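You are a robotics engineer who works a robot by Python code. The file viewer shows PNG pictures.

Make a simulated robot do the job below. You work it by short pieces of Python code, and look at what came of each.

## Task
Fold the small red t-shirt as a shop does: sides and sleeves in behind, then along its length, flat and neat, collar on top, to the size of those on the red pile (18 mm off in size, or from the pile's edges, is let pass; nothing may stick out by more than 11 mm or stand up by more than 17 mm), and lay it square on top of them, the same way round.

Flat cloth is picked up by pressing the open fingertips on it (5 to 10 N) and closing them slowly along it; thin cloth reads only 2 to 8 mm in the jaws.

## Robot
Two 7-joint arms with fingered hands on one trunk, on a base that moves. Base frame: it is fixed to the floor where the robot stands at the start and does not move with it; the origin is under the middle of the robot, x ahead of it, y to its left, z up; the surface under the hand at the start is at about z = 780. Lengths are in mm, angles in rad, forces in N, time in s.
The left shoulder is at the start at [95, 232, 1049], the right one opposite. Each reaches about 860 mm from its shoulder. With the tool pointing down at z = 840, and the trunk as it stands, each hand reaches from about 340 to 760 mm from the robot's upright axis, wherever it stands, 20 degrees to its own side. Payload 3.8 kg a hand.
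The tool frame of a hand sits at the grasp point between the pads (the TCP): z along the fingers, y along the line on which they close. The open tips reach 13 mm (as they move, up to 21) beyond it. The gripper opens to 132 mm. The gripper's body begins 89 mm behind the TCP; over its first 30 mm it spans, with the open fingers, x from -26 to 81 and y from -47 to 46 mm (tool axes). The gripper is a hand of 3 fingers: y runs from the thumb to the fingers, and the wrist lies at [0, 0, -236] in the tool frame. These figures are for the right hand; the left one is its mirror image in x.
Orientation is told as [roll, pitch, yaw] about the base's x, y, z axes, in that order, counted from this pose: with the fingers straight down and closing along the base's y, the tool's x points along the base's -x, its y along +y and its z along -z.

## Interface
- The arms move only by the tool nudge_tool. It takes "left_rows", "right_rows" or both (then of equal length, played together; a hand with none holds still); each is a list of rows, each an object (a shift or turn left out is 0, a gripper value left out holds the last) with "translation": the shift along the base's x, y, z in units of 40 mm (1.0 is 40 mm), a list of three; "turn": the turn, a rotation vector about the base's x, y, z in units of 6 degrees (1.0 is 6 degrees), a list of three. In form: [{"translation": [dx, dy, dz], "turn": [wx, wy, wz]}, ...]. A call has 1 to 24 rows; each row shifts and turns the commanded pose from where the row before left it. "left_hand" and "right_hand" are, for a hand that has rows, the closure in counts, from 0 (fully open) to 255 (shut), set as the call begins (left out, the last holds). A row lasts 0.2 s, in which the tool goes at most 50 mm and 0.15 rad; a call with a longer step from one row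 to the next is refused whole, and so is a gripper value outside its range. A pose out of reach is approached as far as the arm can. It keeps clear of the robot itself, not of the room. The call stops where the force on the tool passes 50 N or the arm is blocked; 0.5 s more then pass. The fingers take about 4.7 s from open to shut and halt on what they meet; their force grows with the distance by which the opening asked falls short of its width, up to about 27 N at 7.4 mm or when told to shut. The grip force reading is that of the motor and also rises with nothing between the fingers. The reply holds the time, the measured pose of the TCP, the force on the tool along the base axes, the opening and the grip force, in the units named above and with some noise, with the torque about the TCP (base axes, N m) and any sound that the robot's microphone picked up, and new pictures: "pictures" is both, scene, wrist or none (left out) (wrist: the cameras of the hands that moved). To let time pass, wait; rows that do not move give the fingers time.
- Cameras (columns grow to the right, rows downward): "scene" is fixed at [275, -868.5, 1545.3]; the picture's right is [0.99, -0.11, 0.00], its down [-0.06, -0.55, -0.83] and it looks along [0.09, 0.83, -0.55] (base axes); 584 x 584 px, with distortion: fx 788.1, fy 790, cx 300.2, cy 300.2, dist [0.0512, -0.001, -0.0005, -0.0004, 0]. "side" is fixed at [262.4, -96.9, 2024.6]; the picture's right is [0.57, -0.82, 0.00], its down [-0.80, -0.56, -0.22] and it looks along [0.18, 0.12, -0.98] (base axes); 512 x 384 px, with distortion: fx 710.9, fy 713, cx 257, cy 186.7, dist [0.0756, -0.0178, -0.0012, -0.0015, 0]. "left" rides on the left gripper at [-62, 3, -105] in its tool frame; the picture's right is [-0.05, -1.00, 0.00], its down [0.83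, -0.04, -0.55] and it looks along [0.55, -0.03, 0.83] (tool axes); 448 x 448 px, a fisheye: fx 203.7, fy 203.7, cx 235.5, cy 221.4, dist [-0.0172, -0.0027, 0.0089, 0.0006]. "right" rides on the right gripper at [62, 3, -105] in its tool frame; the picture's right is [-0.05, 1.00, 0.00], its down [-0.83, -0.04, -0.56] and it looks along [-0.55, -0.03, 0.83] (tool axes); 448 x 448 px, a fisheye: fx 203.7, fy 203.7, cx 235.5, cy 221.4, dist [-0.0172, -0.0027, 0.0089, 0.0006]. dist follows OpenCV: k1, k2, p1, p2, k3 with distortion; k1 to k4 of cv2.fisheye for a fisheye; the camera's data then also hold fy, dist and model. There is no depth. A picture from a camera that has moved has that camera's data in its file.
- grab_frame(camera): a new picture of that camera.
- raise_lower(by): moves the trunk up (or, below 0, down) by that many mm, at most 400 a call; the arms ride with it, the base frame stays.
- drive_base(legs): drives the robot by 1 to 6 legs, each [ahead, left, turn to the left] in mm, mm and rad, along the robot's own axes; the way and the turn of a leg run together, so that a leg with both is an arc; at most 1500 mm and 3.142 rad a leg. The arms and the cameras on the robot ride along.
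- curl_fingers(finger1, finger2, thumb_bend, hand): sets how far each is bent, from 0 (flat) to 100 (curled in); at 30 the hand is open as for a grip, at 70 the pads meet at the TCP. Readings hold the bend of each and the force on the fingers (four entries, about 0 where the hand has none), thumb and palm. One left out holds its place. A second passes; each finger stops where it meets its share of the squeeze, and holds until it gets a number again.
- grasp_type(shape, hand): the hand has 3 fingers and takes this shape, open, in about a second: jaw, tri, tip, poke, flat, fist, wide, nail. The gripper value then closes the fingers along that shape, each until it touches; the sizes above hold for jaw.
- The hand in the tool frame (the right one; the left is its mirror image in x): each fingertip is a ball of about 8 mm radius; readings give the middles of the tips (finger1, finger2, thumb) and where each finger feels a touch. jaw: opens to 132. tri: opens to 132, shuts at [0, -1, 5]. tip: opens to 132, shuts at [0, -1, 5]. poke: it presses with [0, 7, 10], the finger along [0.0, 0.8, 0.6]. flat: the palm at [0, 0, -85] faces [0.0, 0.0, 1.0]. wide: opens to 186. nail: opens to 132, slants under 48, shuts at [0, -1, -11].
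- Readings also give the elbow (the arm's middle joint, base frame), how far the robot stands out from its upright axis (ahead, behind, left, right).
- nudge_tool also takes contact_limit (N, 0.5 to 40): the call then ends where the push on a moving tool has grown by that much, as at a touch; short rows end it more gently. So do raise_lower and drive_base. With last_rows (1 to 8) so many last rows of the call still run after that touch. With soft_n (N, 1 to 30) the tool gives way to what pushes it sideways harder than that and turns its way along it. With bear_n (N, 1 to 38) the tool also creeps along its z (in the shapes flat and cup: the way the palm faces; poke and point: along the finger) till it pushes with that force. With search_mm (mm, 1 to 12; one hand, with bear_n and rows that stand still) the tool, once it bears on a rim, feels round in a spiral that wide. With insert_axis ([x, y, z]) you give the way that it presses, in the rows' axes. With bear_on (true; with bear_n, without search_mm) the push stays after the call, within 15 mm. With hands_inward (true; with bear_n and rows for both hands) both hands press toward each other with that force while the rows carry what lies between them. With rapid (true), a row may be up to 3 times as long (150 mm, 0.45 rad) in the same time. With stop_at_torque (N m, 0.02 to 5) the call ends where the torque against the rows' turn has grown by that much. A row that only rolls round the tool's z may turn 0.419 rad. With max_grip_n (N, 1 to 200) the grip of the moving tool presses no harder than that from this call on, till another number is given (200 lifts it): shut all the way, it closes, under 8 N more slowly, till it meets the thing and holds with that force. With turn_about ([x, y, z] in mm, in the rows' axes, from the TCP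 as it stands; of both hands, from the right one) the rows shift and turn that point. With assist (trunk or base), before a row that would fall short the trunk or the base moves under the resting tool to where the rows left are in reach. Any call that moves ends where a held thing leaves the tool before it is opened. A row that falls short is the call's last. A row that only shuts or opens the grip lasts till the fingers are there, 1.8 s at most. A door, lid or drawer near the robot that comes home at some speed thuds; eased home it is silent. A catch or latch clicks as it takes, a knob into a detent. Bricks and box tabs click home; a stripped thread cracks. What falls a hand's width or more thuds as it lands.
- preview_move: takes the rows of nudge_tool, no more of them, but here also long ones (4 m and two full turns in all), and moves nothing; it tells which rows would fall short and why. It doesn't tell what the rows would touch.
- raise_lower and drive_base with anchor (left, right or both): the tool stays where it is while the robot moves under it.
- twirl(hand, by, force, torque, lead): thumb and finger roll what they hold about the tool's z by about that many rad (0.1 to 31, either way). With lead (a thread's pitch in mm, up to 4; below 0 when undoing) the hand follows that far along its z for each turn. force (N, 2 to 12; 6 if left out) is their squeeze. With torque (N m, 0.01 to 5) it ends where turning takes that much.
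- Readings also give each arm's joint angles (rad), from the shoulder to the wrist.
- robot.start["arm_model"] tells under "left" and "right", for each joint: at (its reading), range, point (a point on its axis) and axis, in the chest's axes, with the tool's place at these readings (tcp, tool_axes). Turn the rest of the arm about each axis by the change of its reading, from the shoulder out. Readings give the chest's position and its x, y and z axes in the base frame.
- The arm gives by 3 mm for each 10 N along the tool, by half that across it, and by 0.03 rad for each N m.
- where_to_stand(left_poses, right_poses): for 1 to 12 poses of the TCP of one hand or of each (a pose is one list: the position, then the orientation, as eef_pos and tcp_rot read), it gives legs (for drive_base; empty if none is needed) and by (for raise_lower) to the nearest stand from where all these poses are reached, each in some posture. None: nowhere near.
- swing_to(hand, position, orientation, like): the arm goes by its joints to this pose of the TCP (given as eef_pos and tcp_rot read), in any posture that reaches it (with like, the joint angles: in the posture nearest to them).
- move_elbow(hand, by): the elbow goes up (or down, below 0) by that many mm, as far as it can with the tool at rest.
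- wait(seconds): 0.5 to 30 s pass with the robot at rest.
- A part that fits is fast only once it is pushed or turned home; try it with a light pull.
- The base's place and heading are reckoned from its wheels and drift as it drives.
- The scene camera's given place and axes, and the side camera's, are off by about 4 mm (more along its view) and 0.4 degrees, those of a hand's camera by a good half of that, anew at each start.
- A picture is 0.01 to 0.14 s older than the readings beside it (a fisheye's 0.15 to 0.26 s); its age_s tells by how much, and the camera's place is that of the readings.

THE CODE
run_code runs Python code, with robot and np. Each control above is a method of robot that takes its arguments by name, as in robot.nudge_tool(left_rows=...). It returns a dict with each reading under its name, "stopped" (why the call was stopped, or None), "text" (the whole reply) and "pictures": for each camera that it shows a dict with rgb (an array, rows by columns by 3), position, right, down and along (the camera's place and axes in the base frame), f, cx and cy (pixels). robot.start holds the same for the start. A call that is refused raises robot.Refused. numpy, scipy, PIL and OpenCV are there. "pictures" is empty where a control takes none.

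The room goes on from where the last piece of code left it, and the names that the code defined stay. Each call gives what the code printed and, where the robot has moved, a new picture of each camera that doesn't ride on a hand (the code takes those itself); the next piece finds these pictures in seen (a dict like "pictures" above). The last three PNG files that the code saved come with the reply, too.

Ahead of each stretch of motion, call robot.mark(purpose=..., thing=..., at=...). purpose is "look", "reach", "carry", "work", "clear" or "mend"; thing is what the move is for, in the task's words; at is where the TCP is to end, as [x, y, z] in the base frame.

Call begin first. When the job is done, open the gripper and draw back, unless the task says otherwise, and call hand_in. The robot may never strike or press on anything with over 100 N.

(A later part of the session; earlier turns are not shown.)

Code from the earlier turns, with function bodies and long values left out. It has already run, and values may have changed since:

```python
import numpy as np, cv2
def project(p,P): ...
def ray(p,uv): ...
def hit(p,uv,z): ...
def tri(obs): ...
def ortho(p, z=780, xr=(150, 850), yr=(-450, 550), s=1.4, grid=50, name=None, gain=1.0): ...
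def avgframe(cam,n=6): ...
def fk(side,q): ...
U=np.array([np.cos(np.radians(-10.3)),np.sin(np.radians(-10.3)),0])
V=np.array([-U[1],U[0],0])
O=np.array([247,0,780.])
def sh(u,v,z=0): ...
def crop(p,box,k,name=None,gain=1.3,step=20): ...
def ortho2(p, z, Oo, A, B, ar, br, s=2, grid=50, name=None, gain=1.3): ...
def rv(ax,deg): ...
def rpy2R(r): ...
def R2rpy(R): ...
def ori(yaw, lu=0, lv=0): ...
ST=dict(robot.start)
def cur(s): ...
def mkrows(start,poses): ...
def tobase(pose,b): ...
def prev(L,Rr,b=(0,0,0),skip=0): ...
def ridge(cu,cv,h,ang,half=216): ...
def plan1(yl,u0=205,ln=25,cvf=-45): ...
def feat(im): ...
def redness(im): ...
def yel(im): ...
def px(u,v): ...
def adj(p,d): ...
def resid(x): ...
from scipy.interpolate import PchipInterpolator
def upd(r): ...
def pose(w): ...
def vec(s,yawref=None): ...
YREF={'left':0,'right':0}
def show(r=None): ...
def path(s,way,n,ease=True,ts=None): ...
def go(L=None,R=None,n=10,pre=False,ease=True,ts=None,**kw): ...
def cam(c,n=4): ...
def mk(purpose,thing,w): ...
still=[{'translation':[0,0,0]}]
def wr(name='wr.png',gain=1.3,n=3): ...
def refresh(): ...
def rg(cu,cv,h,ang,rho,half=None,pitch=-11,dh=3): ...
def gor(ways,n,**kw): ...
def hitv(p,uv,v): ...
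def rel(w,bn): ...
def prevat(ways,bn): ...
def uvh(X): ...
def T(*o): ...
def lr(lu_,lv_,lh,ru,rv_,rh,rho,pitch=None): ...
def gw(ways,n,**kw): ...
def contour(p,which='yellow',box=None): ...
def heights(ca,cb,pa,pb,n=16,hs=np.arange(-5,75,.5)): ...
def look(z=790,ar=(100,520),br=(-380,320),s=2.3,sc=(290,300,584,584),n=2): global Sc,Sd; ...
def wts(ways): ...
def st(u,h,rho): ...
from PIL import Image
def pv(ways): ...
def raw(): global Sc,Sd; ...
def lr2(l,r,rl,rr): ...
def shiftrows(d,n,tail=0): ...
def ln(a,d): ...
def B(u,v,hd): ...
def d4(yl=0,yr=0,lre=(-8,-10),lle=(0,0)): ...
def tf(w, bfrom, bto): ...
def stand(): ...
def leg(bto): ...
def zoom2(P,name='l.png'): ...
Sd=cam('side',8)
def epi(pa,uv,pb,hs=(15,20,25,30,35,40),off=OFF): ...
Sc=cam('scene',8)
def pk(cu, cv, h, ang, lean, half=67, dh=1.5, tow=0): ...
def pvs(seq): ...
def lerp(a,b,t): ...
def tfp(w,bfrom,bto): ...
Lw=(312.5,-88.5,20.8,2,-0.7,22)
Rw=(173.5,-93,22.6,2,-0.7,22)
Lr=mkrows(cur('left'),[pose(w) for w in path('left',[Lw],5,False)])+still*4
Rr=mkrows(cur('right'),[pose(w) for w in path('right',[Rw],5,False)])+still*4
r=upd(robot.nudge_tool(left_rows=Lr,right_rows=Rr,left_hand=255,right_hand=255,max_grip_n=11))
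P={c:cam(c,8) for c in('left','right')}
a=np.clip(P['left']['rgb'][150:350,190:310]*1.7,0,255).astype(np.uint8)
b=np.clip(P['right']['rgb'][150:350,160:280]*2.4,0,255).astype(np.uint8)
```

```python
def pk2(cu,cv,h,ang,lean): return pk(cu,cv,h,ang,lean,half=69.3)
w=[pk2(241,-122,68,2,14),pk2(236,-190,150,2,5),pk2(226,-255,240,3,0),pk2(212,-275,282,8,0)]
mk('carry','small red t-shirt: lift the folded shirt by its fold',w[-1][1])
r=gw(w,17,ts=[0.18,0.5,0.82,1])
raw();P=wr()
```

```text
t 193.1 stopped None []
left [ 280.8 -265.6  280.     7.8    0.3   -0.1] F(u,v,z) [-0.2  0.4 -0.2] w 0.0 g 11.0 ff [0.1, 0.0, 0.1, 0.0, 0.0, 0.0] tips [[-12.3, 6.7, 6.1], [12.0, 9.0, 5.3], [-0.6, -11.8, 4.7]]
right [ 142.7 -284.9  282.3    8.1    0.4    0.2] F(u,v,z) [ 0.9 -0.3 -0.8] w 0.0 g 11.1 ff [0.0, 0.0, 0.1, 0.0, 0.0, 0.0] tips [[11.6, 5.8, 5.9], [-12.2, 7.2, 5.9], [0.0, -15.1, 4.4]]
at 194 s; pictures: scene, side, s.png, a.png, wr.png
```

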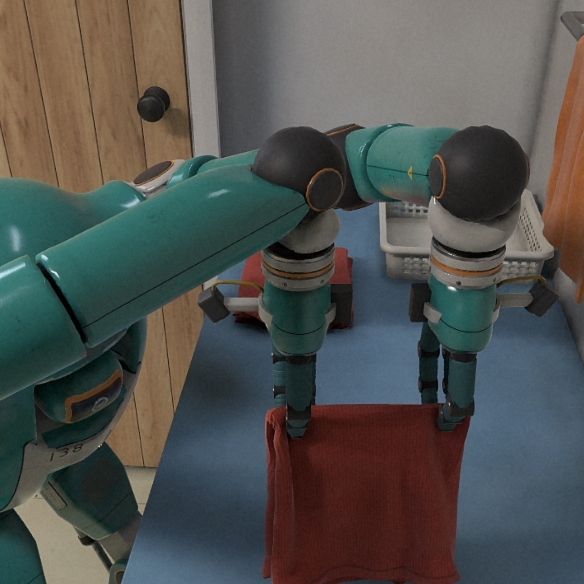

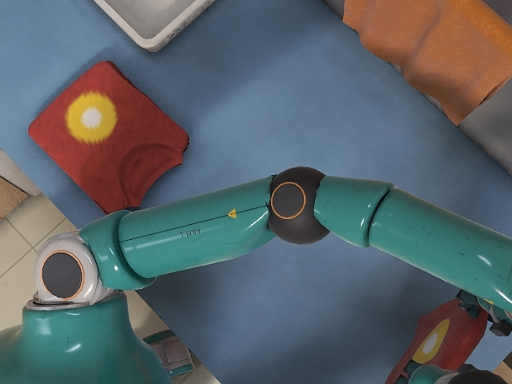

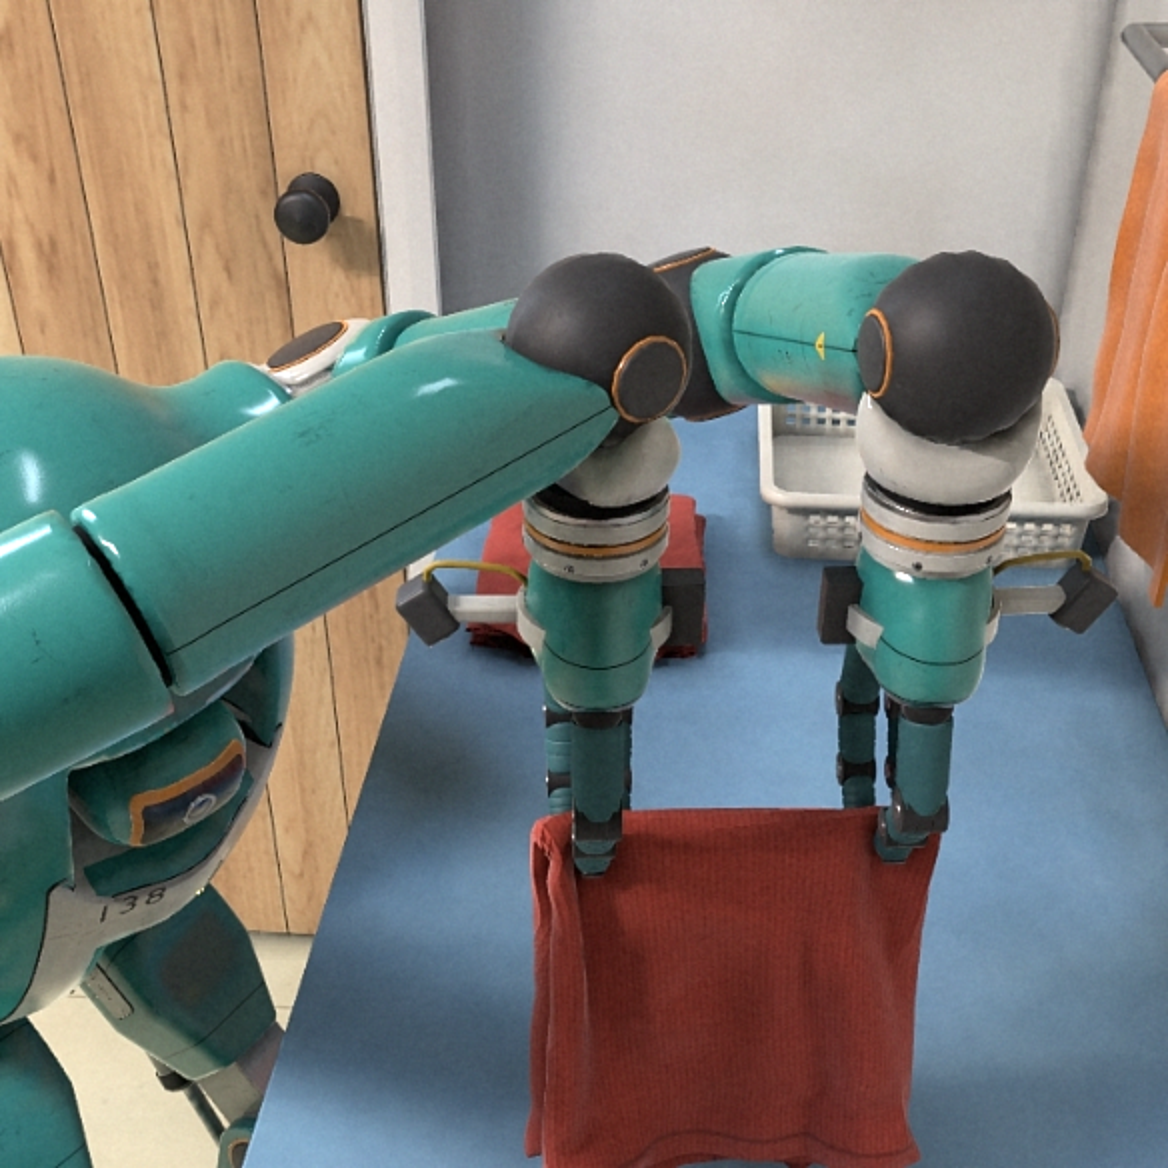

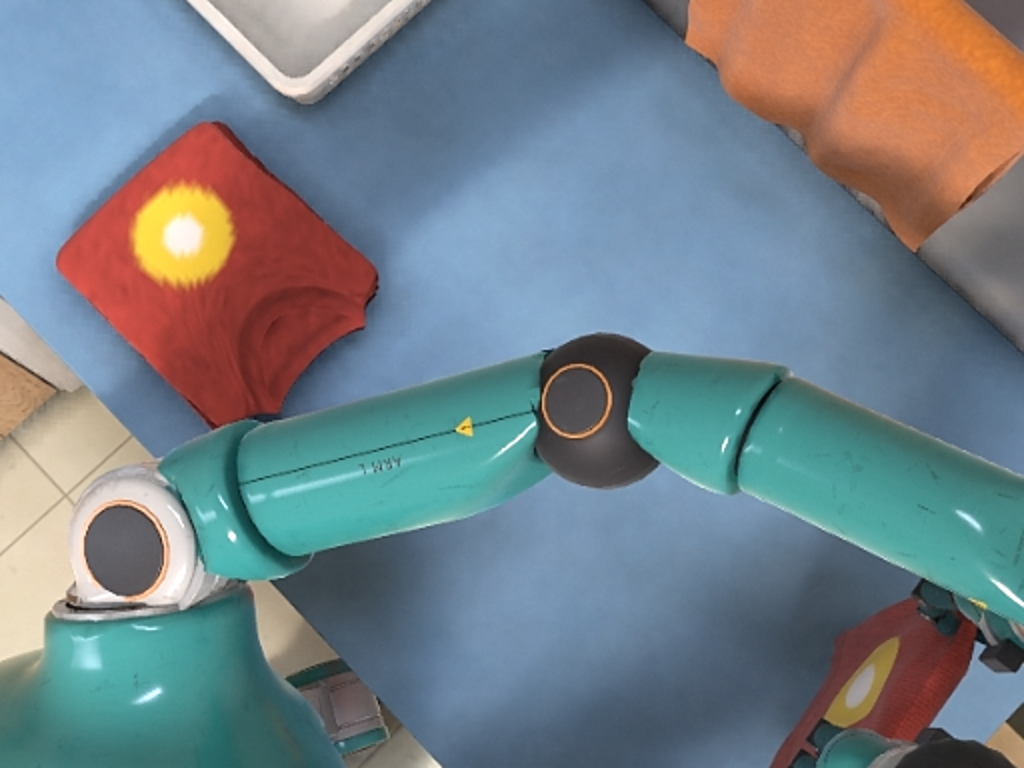

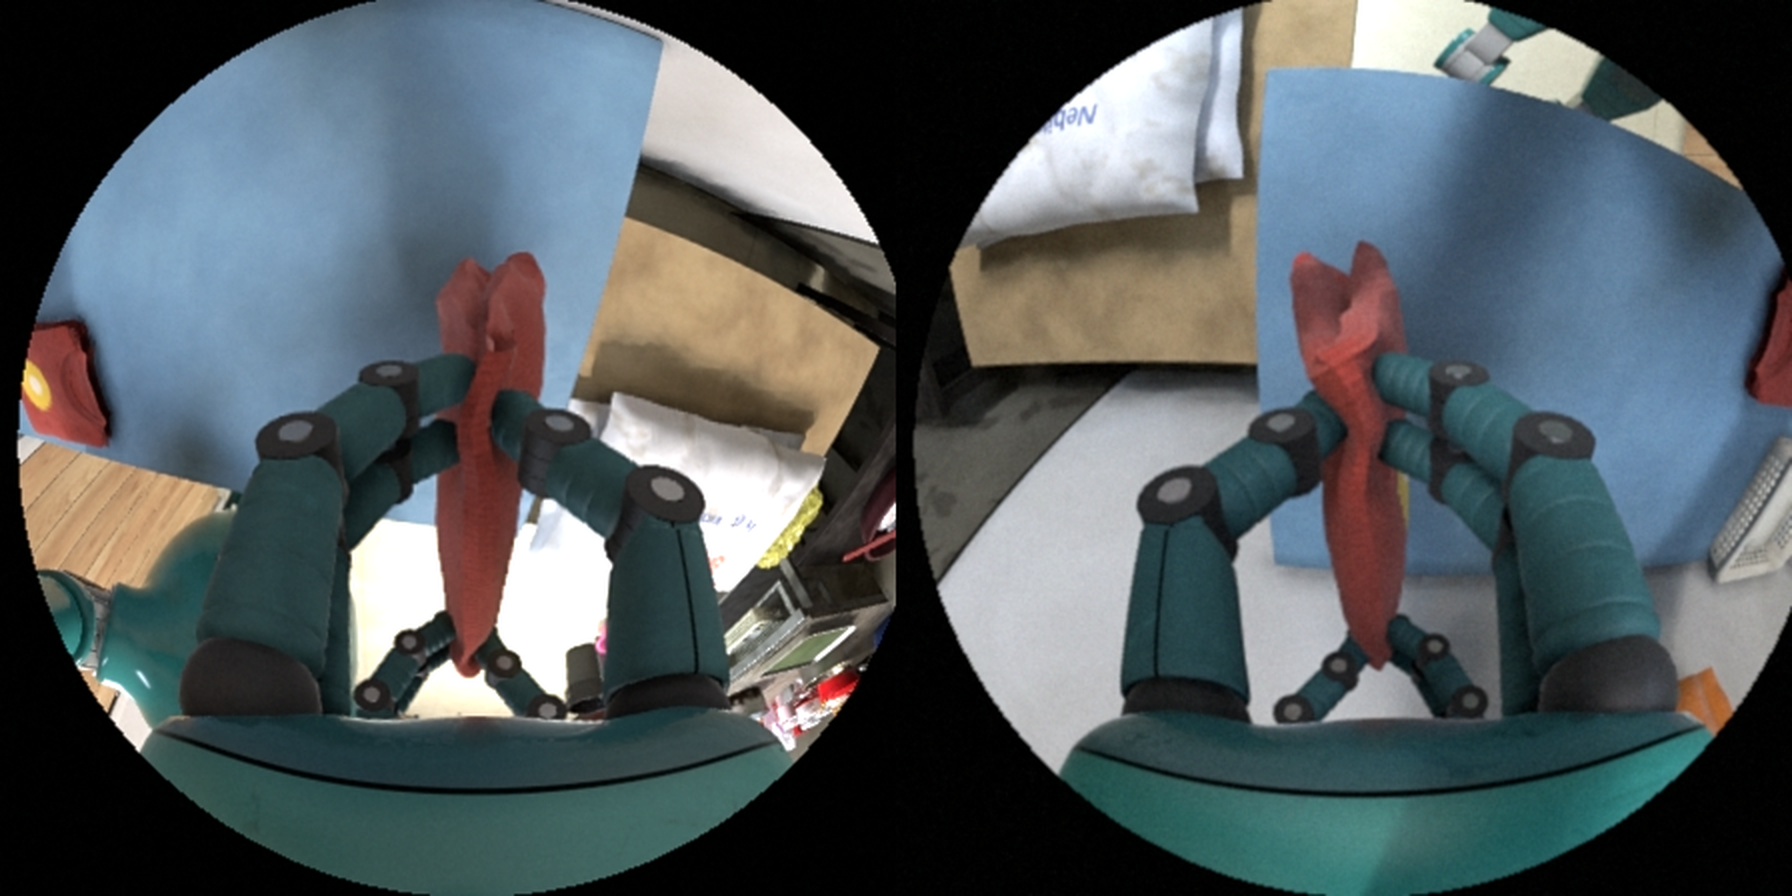

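```python
def pkrows(way,n,ts=None,ease=True,half=69.3,dh=1.5):
    l,r_=vec('left'),vec('right');c=(l+r_)/2;ang=c[3];a=np.radians(ang);lean=c[4]*-np.sin(a)+c[5]*np.cos(a)
    W=np.array([[c[0],c[1],c[2]-dh/2,ang,lean]]+[list(x) for x in way],float)
    t=np.linspace(0,1,len(W)) if ts is None else np.array([0]+list(ts))
    f=PchipInterpolator(t,W,axis=0) if len(W)>2 else (lambda x:W[0]+np.outer(x,W[1]-W[0]))
    x=np.arange(1,n+1)/n
    if ease:
        sp=np.minimum(1,np.minimum(np.arange(1,n+1),np.arange(n,0,-1))/3.5);x=np.cumsum(sp)/sp.sum()
    ws=[pk(*q,half=half,dh=dh) for q in f(x)]
    return dict(left_rows=mkrows(cur('left'),[pose(w[0]) for w in ws]),right_rows=mkrows(cur('right'),[pose(w[1]) for w in ws])),ws[-1]
def pkgo(way,n,pre=False,ts=None,half=69.3,dh=1.5,ease=True,**kw):
    a,e=pkrows(way,n,ts,ease,half,dh)
    if pre:
        for k,rows in a.items(): print(k,'max step',round(max(np.linalg.norm(x['translation']) for x in rows)*40,1),round(max(np.linalg.norm(x['turn']) for x in rows)*6,1))
        print([l[:300] for l in robot.preview_move(**a)['text'].split('\n') if 'fingertips' not in l]);return
    r=upd(robot.nudge_tool(**a,**kw));YREF['left']=e[0][3];YREF['right']=e[1][3];show(r);return r
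bB=(-275,80,37);sA=stand()
hA=tfp(pk2(130,145,282,176,0),bB,sA);cA=(np.array(hA[0][:2])+np.array(hA[1][:2]))/2;aA=hA[0][3];print(cA,aA,leg(bB))
way=[(cA[0],cA[1],282,aA,0)]
pkgo(way,19,pre=True)
```

```text
[ -41.39667252 -352.06077851] 109.7659121359732 [-5.229178150084974, 93.24285396723656, 1.156002910282486]
left_rows max step 23.5 6.2
right_rows max step 17.2 6.2
['every row is in reach']
at 194 s; pictures: scene, side
```

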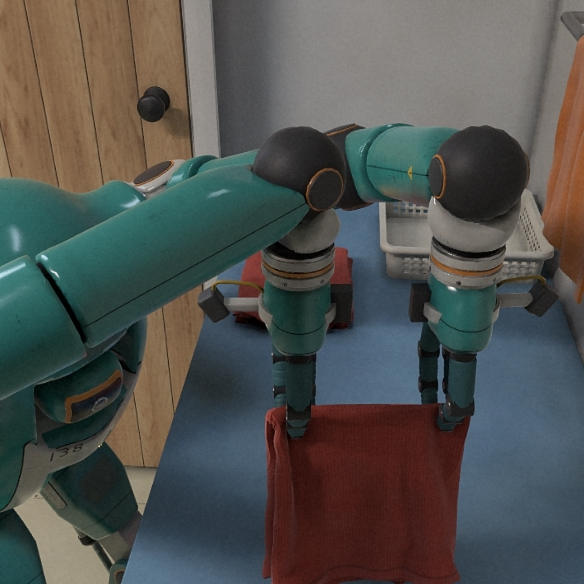

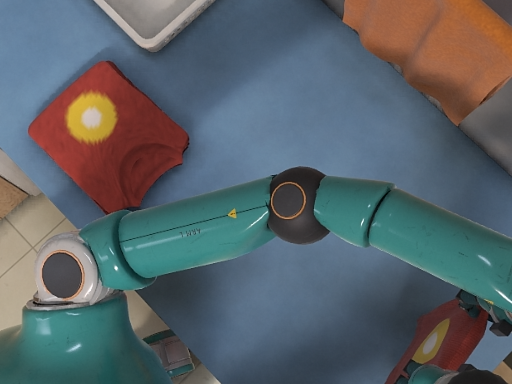

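```python
mk('carry','small red t-shirt: turn it round and bring it to the red pile',(130,145,282))
r=pkgo(way,19)
assert r['stopped'] is None
r=upd(robot.drive_base(legs=[leg(bB)]));YREF['left']=YREF['right']=176
show(r);print(stand(),ST['stands out'],ST['left_elbow'],ST['right_elbow'])
raw();P=wr()
```

```text
t 197.8 stopped None []
left [ -65.4 -286.5  283.1  109.9    0.1   -0.2] F(u,v,z) [0.3 0.1 0.1] w 0.0 g 10.6 ff [0.0, 0.0, 0.0, 0.1, 0.0, 0.1] tips [[-12.3, 6.7, 6.1], [12.0, 9.0, 5.3], [-0.4, -10.9, 4.5]]
right [ -18.2 -416.6  283.1  109.8    0.3   -0. ] F(u,v,z) [ 0.7  0.2 -0.7] w 0.0 g 10.5 ff [0.1, 0.0, 0.0, 0.1, 0.0, 0.1] tips [[11.6, 5.8, 5.9], [-12.0, 5.7, 5.1], [0.1, -12.7, 4.9]]
t 201.7 stopped None []
left [ 58.9 141.6 283.1 174.2   0.2   0.1] F(u,v,z) [0.4 0.2 0. ] w 0.0 g 11.2 ff [0.0, 0.0, 0.0, 0.0, 0.1, 0.1] tips [[-12.3, 6.7, 6.1], [12.0, 9.0, 5.3], [-0.6, -9.8, 4.1]]
right [196.4 127.  283.7 174.   -0.1  -0.1] F(u,v,z) [ 0.2  0.4 -0.6] w 0.0 g 10.7 ff [0.0, 0.0, 0.0, 0.0, 0.0, 0.0] tips [[11.6, 5.8, 5.9], [-11.7, 5.3, 5.4], [0.1, -12.7, 4.9]]
(np.float64(-279.0), np.float64(81.6), np.float64(34.9371851906254)) [490.0, 280.0, 300.0, 530.0] [215.1, 403.0, 1268.0] [432.9, -182.1, 1180.0]
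at 203 s; pictures: scene, side, s.png, a.png, wr.png
```

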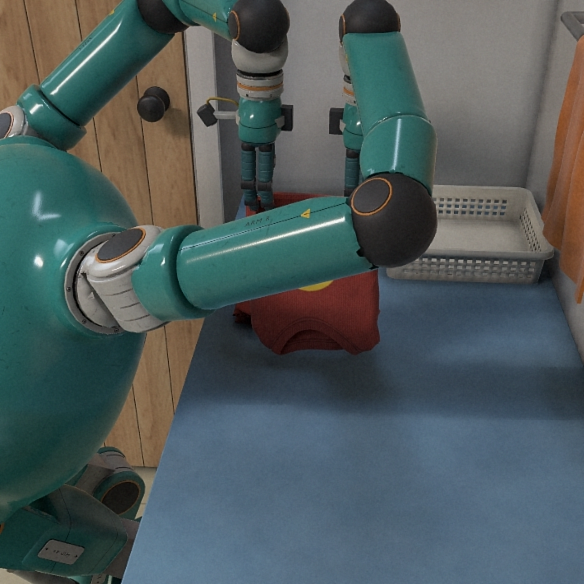

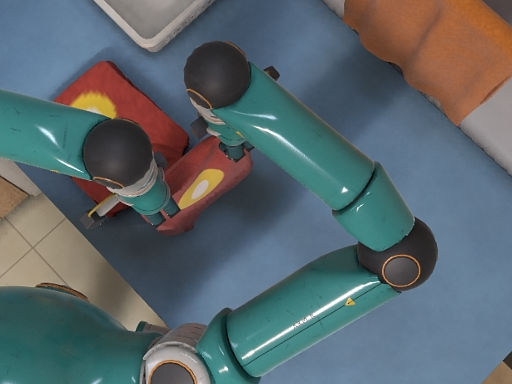

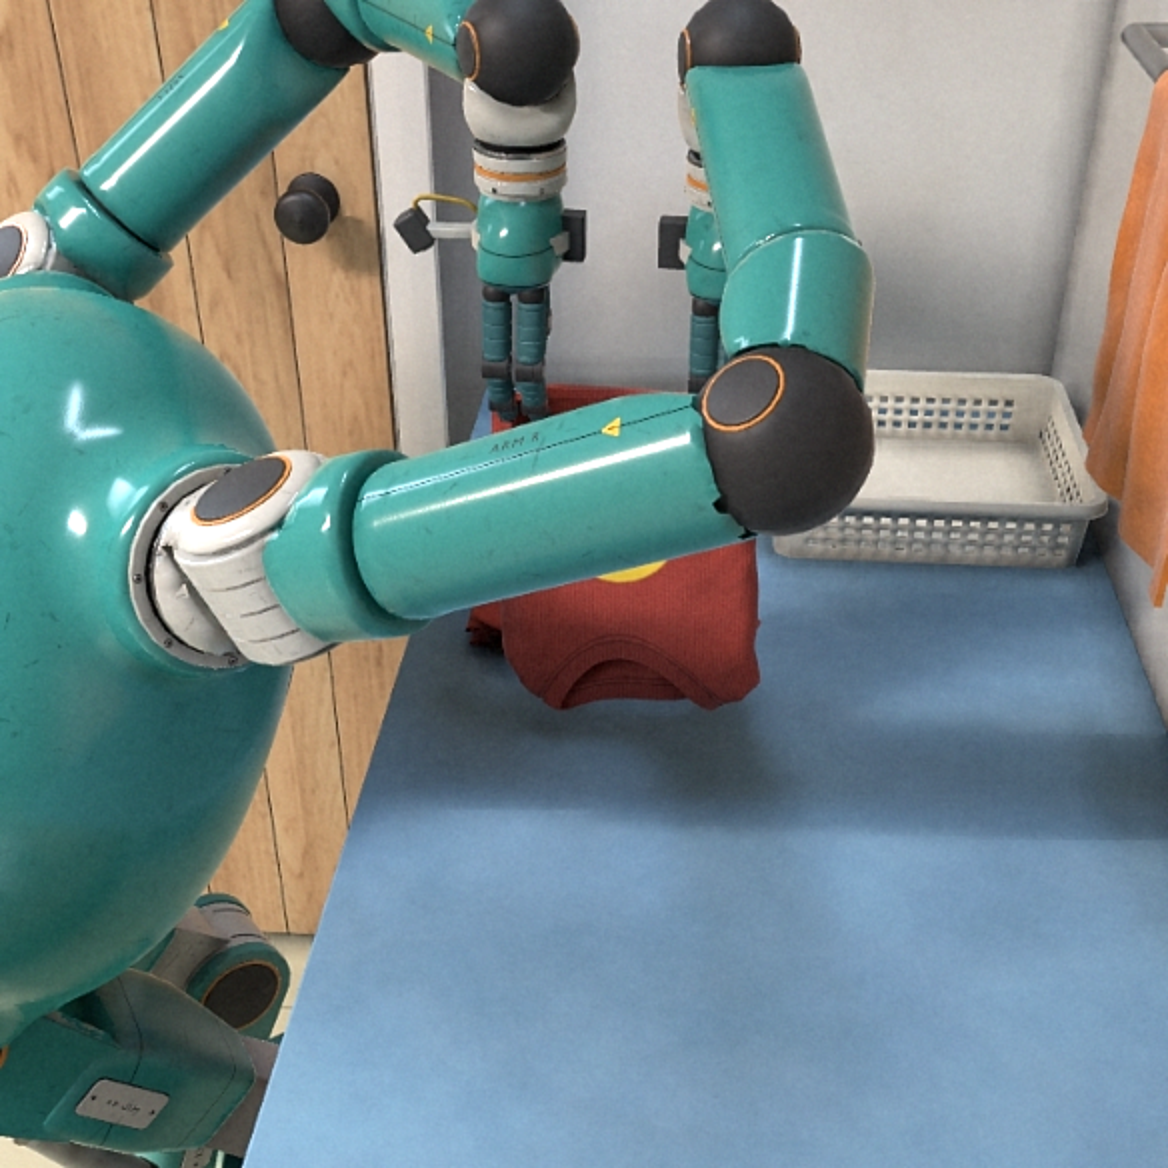

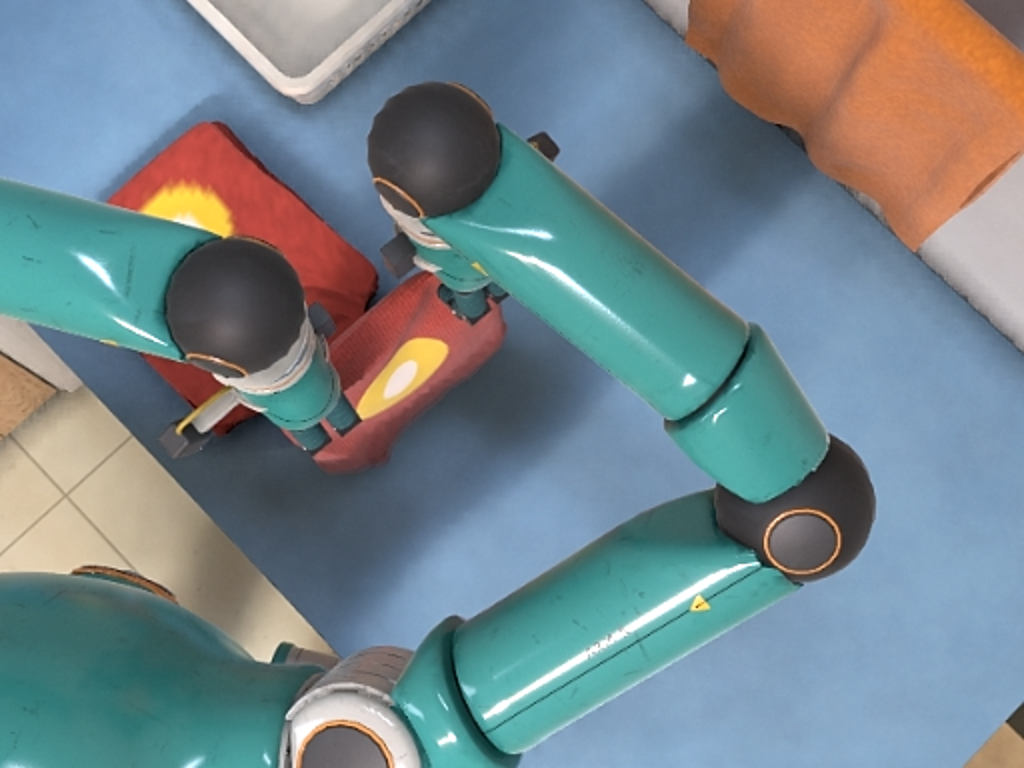

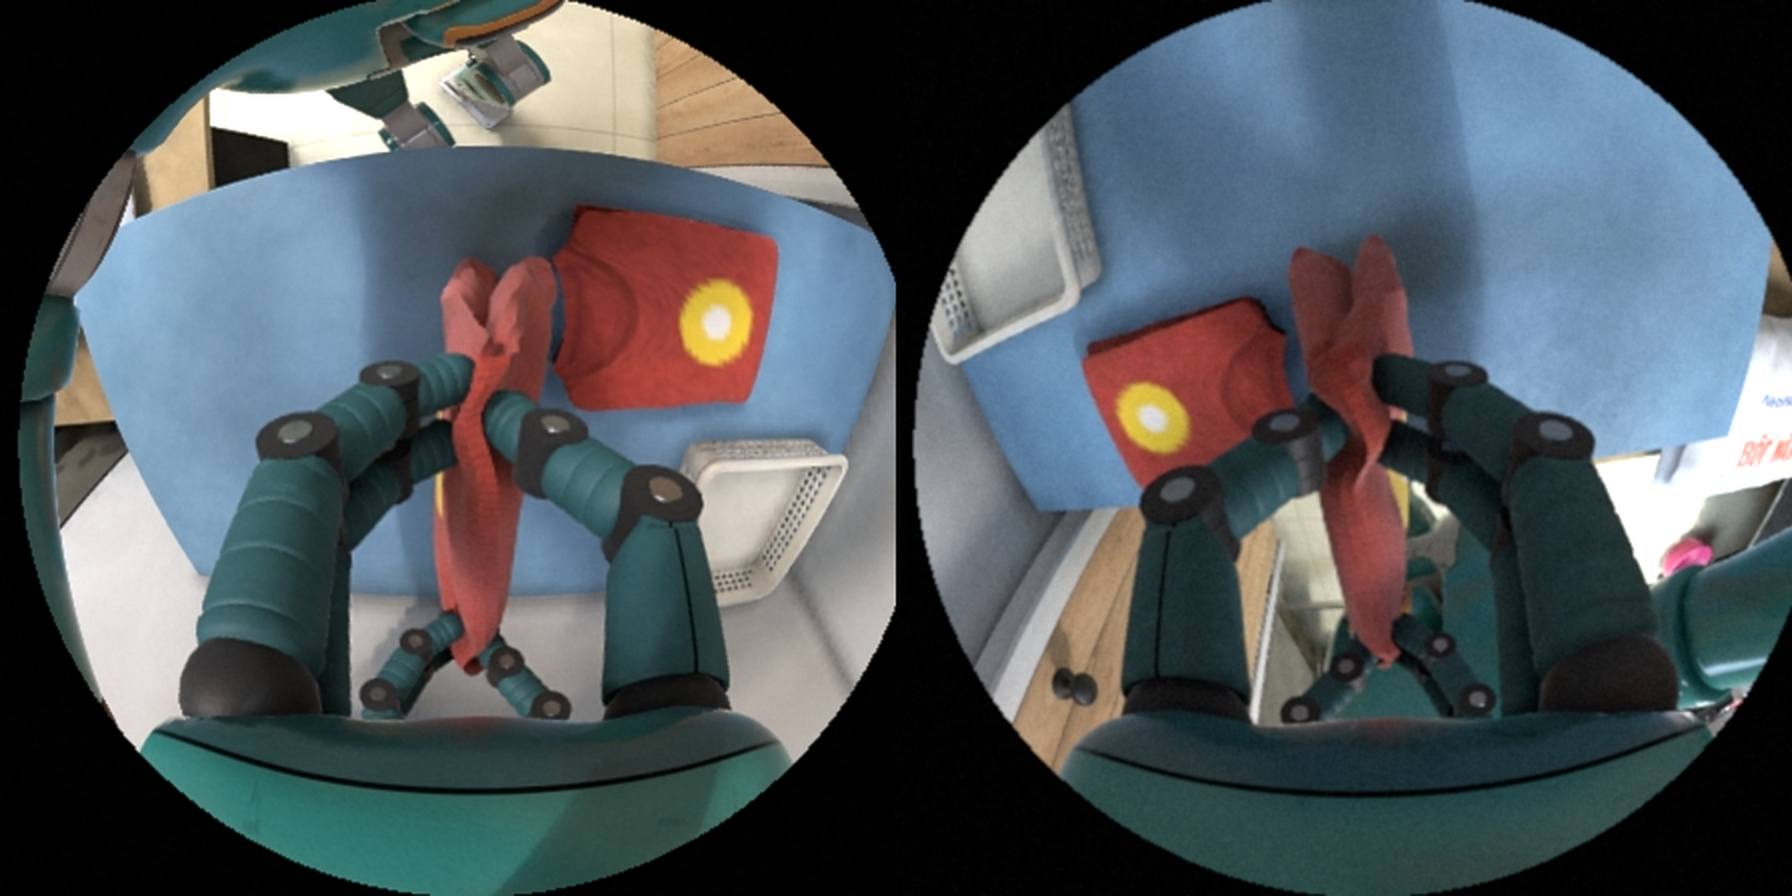

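```python
P={c:cam(c,4) for c in('left','right')}
ortho2(P['left'],814,O,U,V,(-40,240),(190,490),s=3.5,name='a.png',gain=1.6)
ortho2(P['right'],814,O,U,V,(-40,240),(190,490),s=3.5,name='s.png',gain=2.0)
a=np.clip(P['left']['rgb'][115:345,190:310]*1.6,0,255).astype(np.uint8);b=np.clip(P['right']['rgb'][115:345,165:285]*2.2,0,255).astype(np.uint8)
Image.fromarray(np.hstack([a,b])).resize((1200,1150),Image.BICUBIC).save('l.png')
```

```text
at 203 s; pictures: a.png, s.png, l.png
```

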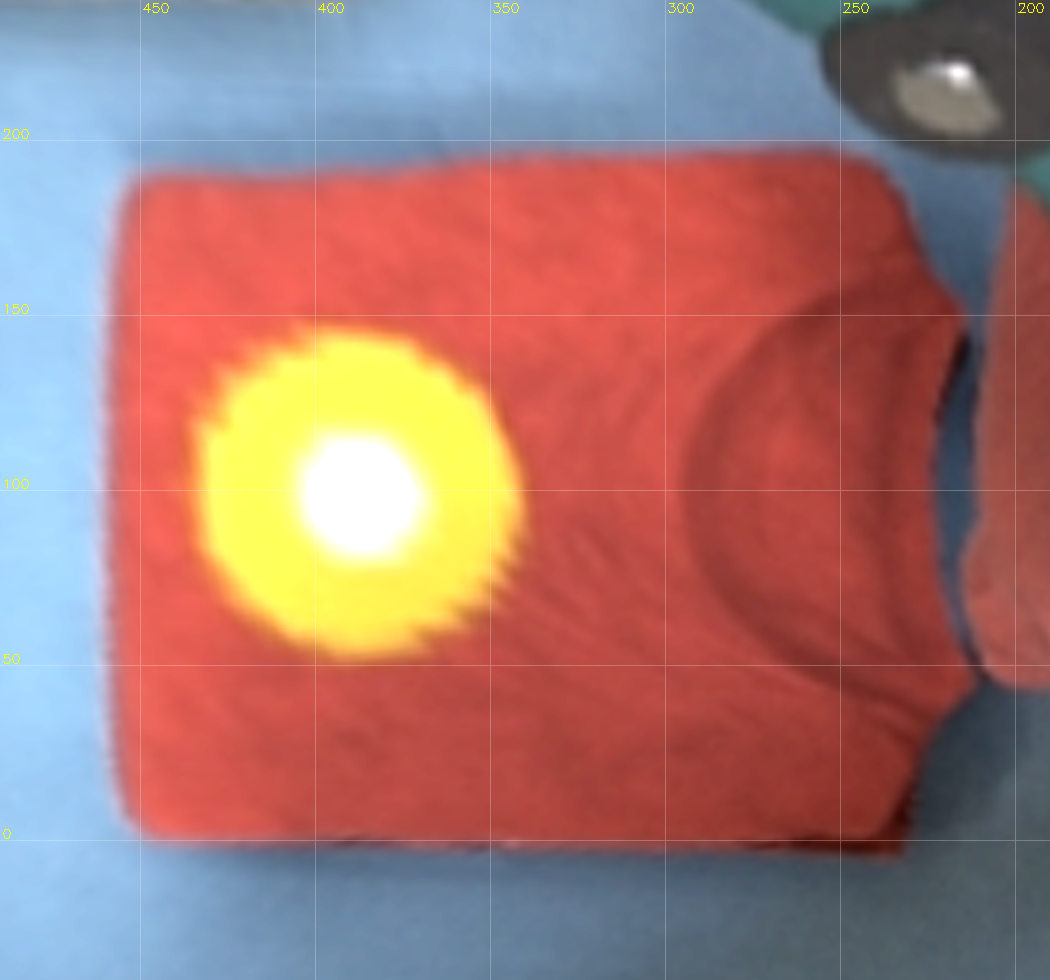

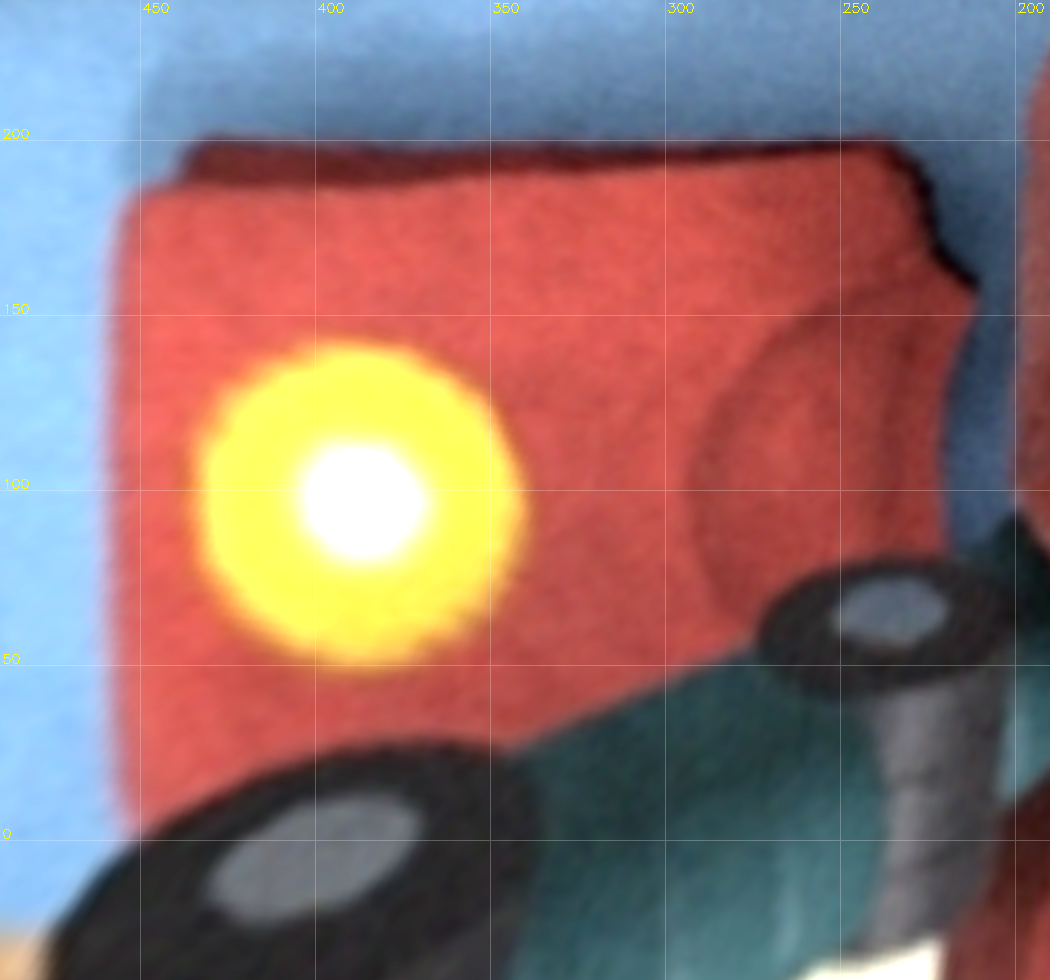

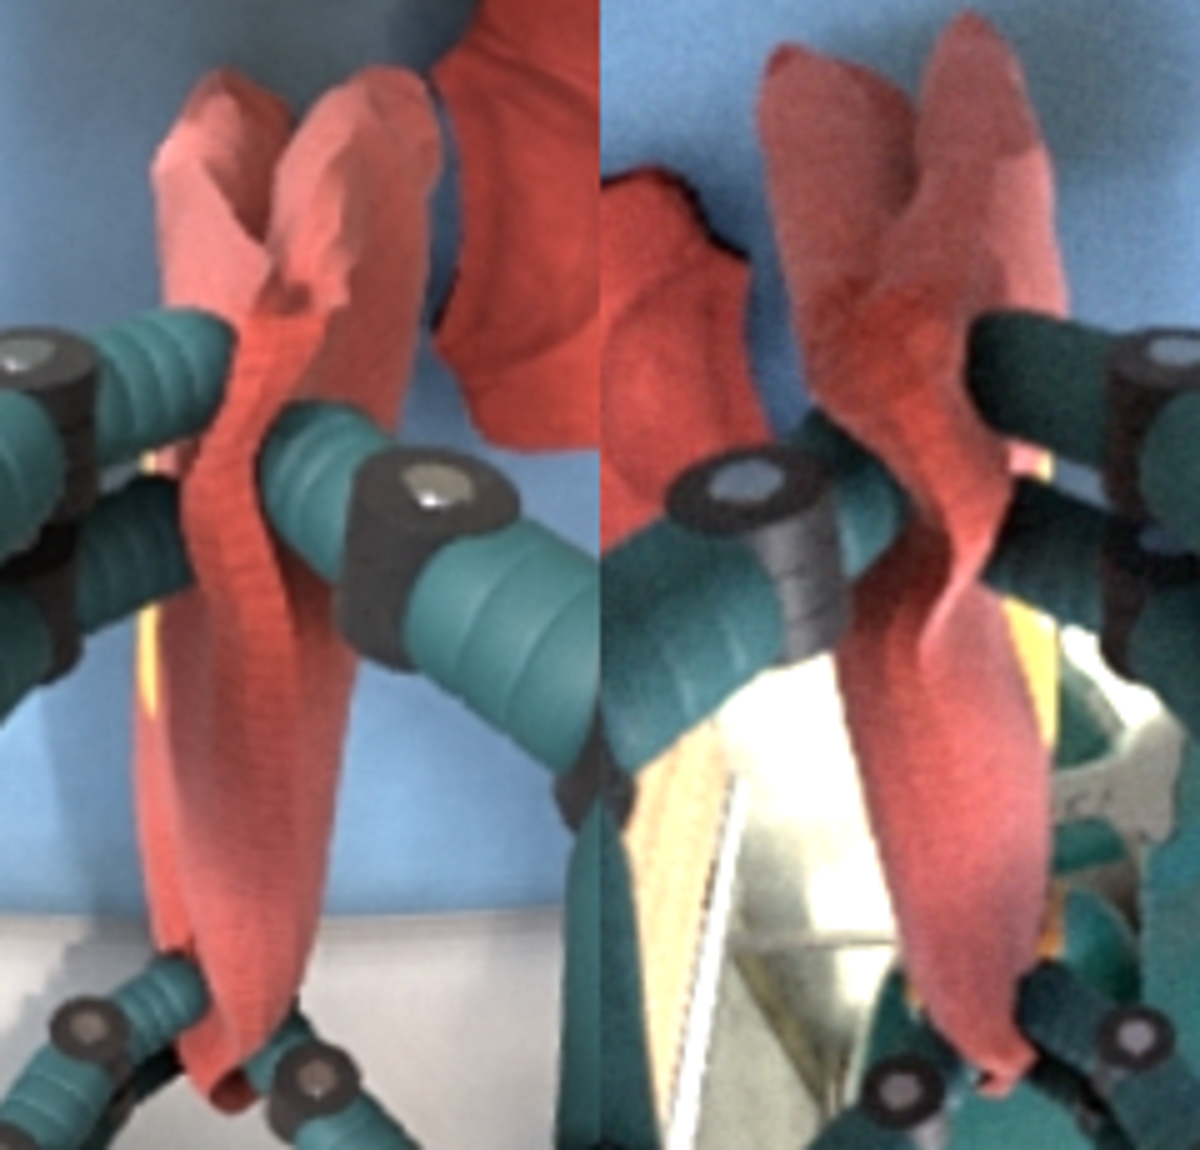

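```python
ht=np.mean([hitv(Sc,uv,118)[2] for uv in[(280,354.5),(357,354.5)]]);print('collar tips h',ht)
h1=float(np.clip(283-ht-18,215,245));print(h1)
way=[(106,108,h1+26,179,0),(97,138,h1+1,181,0),(96,205,h1-9,181,-2),(96,272,188,181,-6),(96,340,143,181,-11)]
mk('carry','small red t-shirt: lay it on the red pile',(95,430,92))
r=pkgo(way,20,ts=[0.2,0.36,0.58,0.8,1])
raw();P=wr()
```

```text
collar tips h 39.26331510062795
225.73668489937205
t 207.0 stopped None []
left [ 26.4 339.3 142.7 181.1  -0.2  10.9] F(u,v,z) [0.2 0.1 0.3] w 0.0 g 10.9 ff [0.0, 0.0, 0.0, 0.0, 0.0, 0.1] tips [[-12.3, 6.7, 6.1], [12.0, 9.0, 5.3], [-0.6, -9.8, 4.1]]
right [165.6 341.5 144.  181.1  -0.3  11.1] F(u,v,z) [ 0.3 -0.  -0.4] w 0.0 g 11.0 ff [0.0, 0.0, 0.0, 0.0, 0.1, 0.0] tips [[11.6, 5.8, 5.9], [-11.7, 5.3, 5.4], [-0.4, -12.5, 4.7]]
at 207 s; pictures: scene, side, s.png, a.png, wr.png
```

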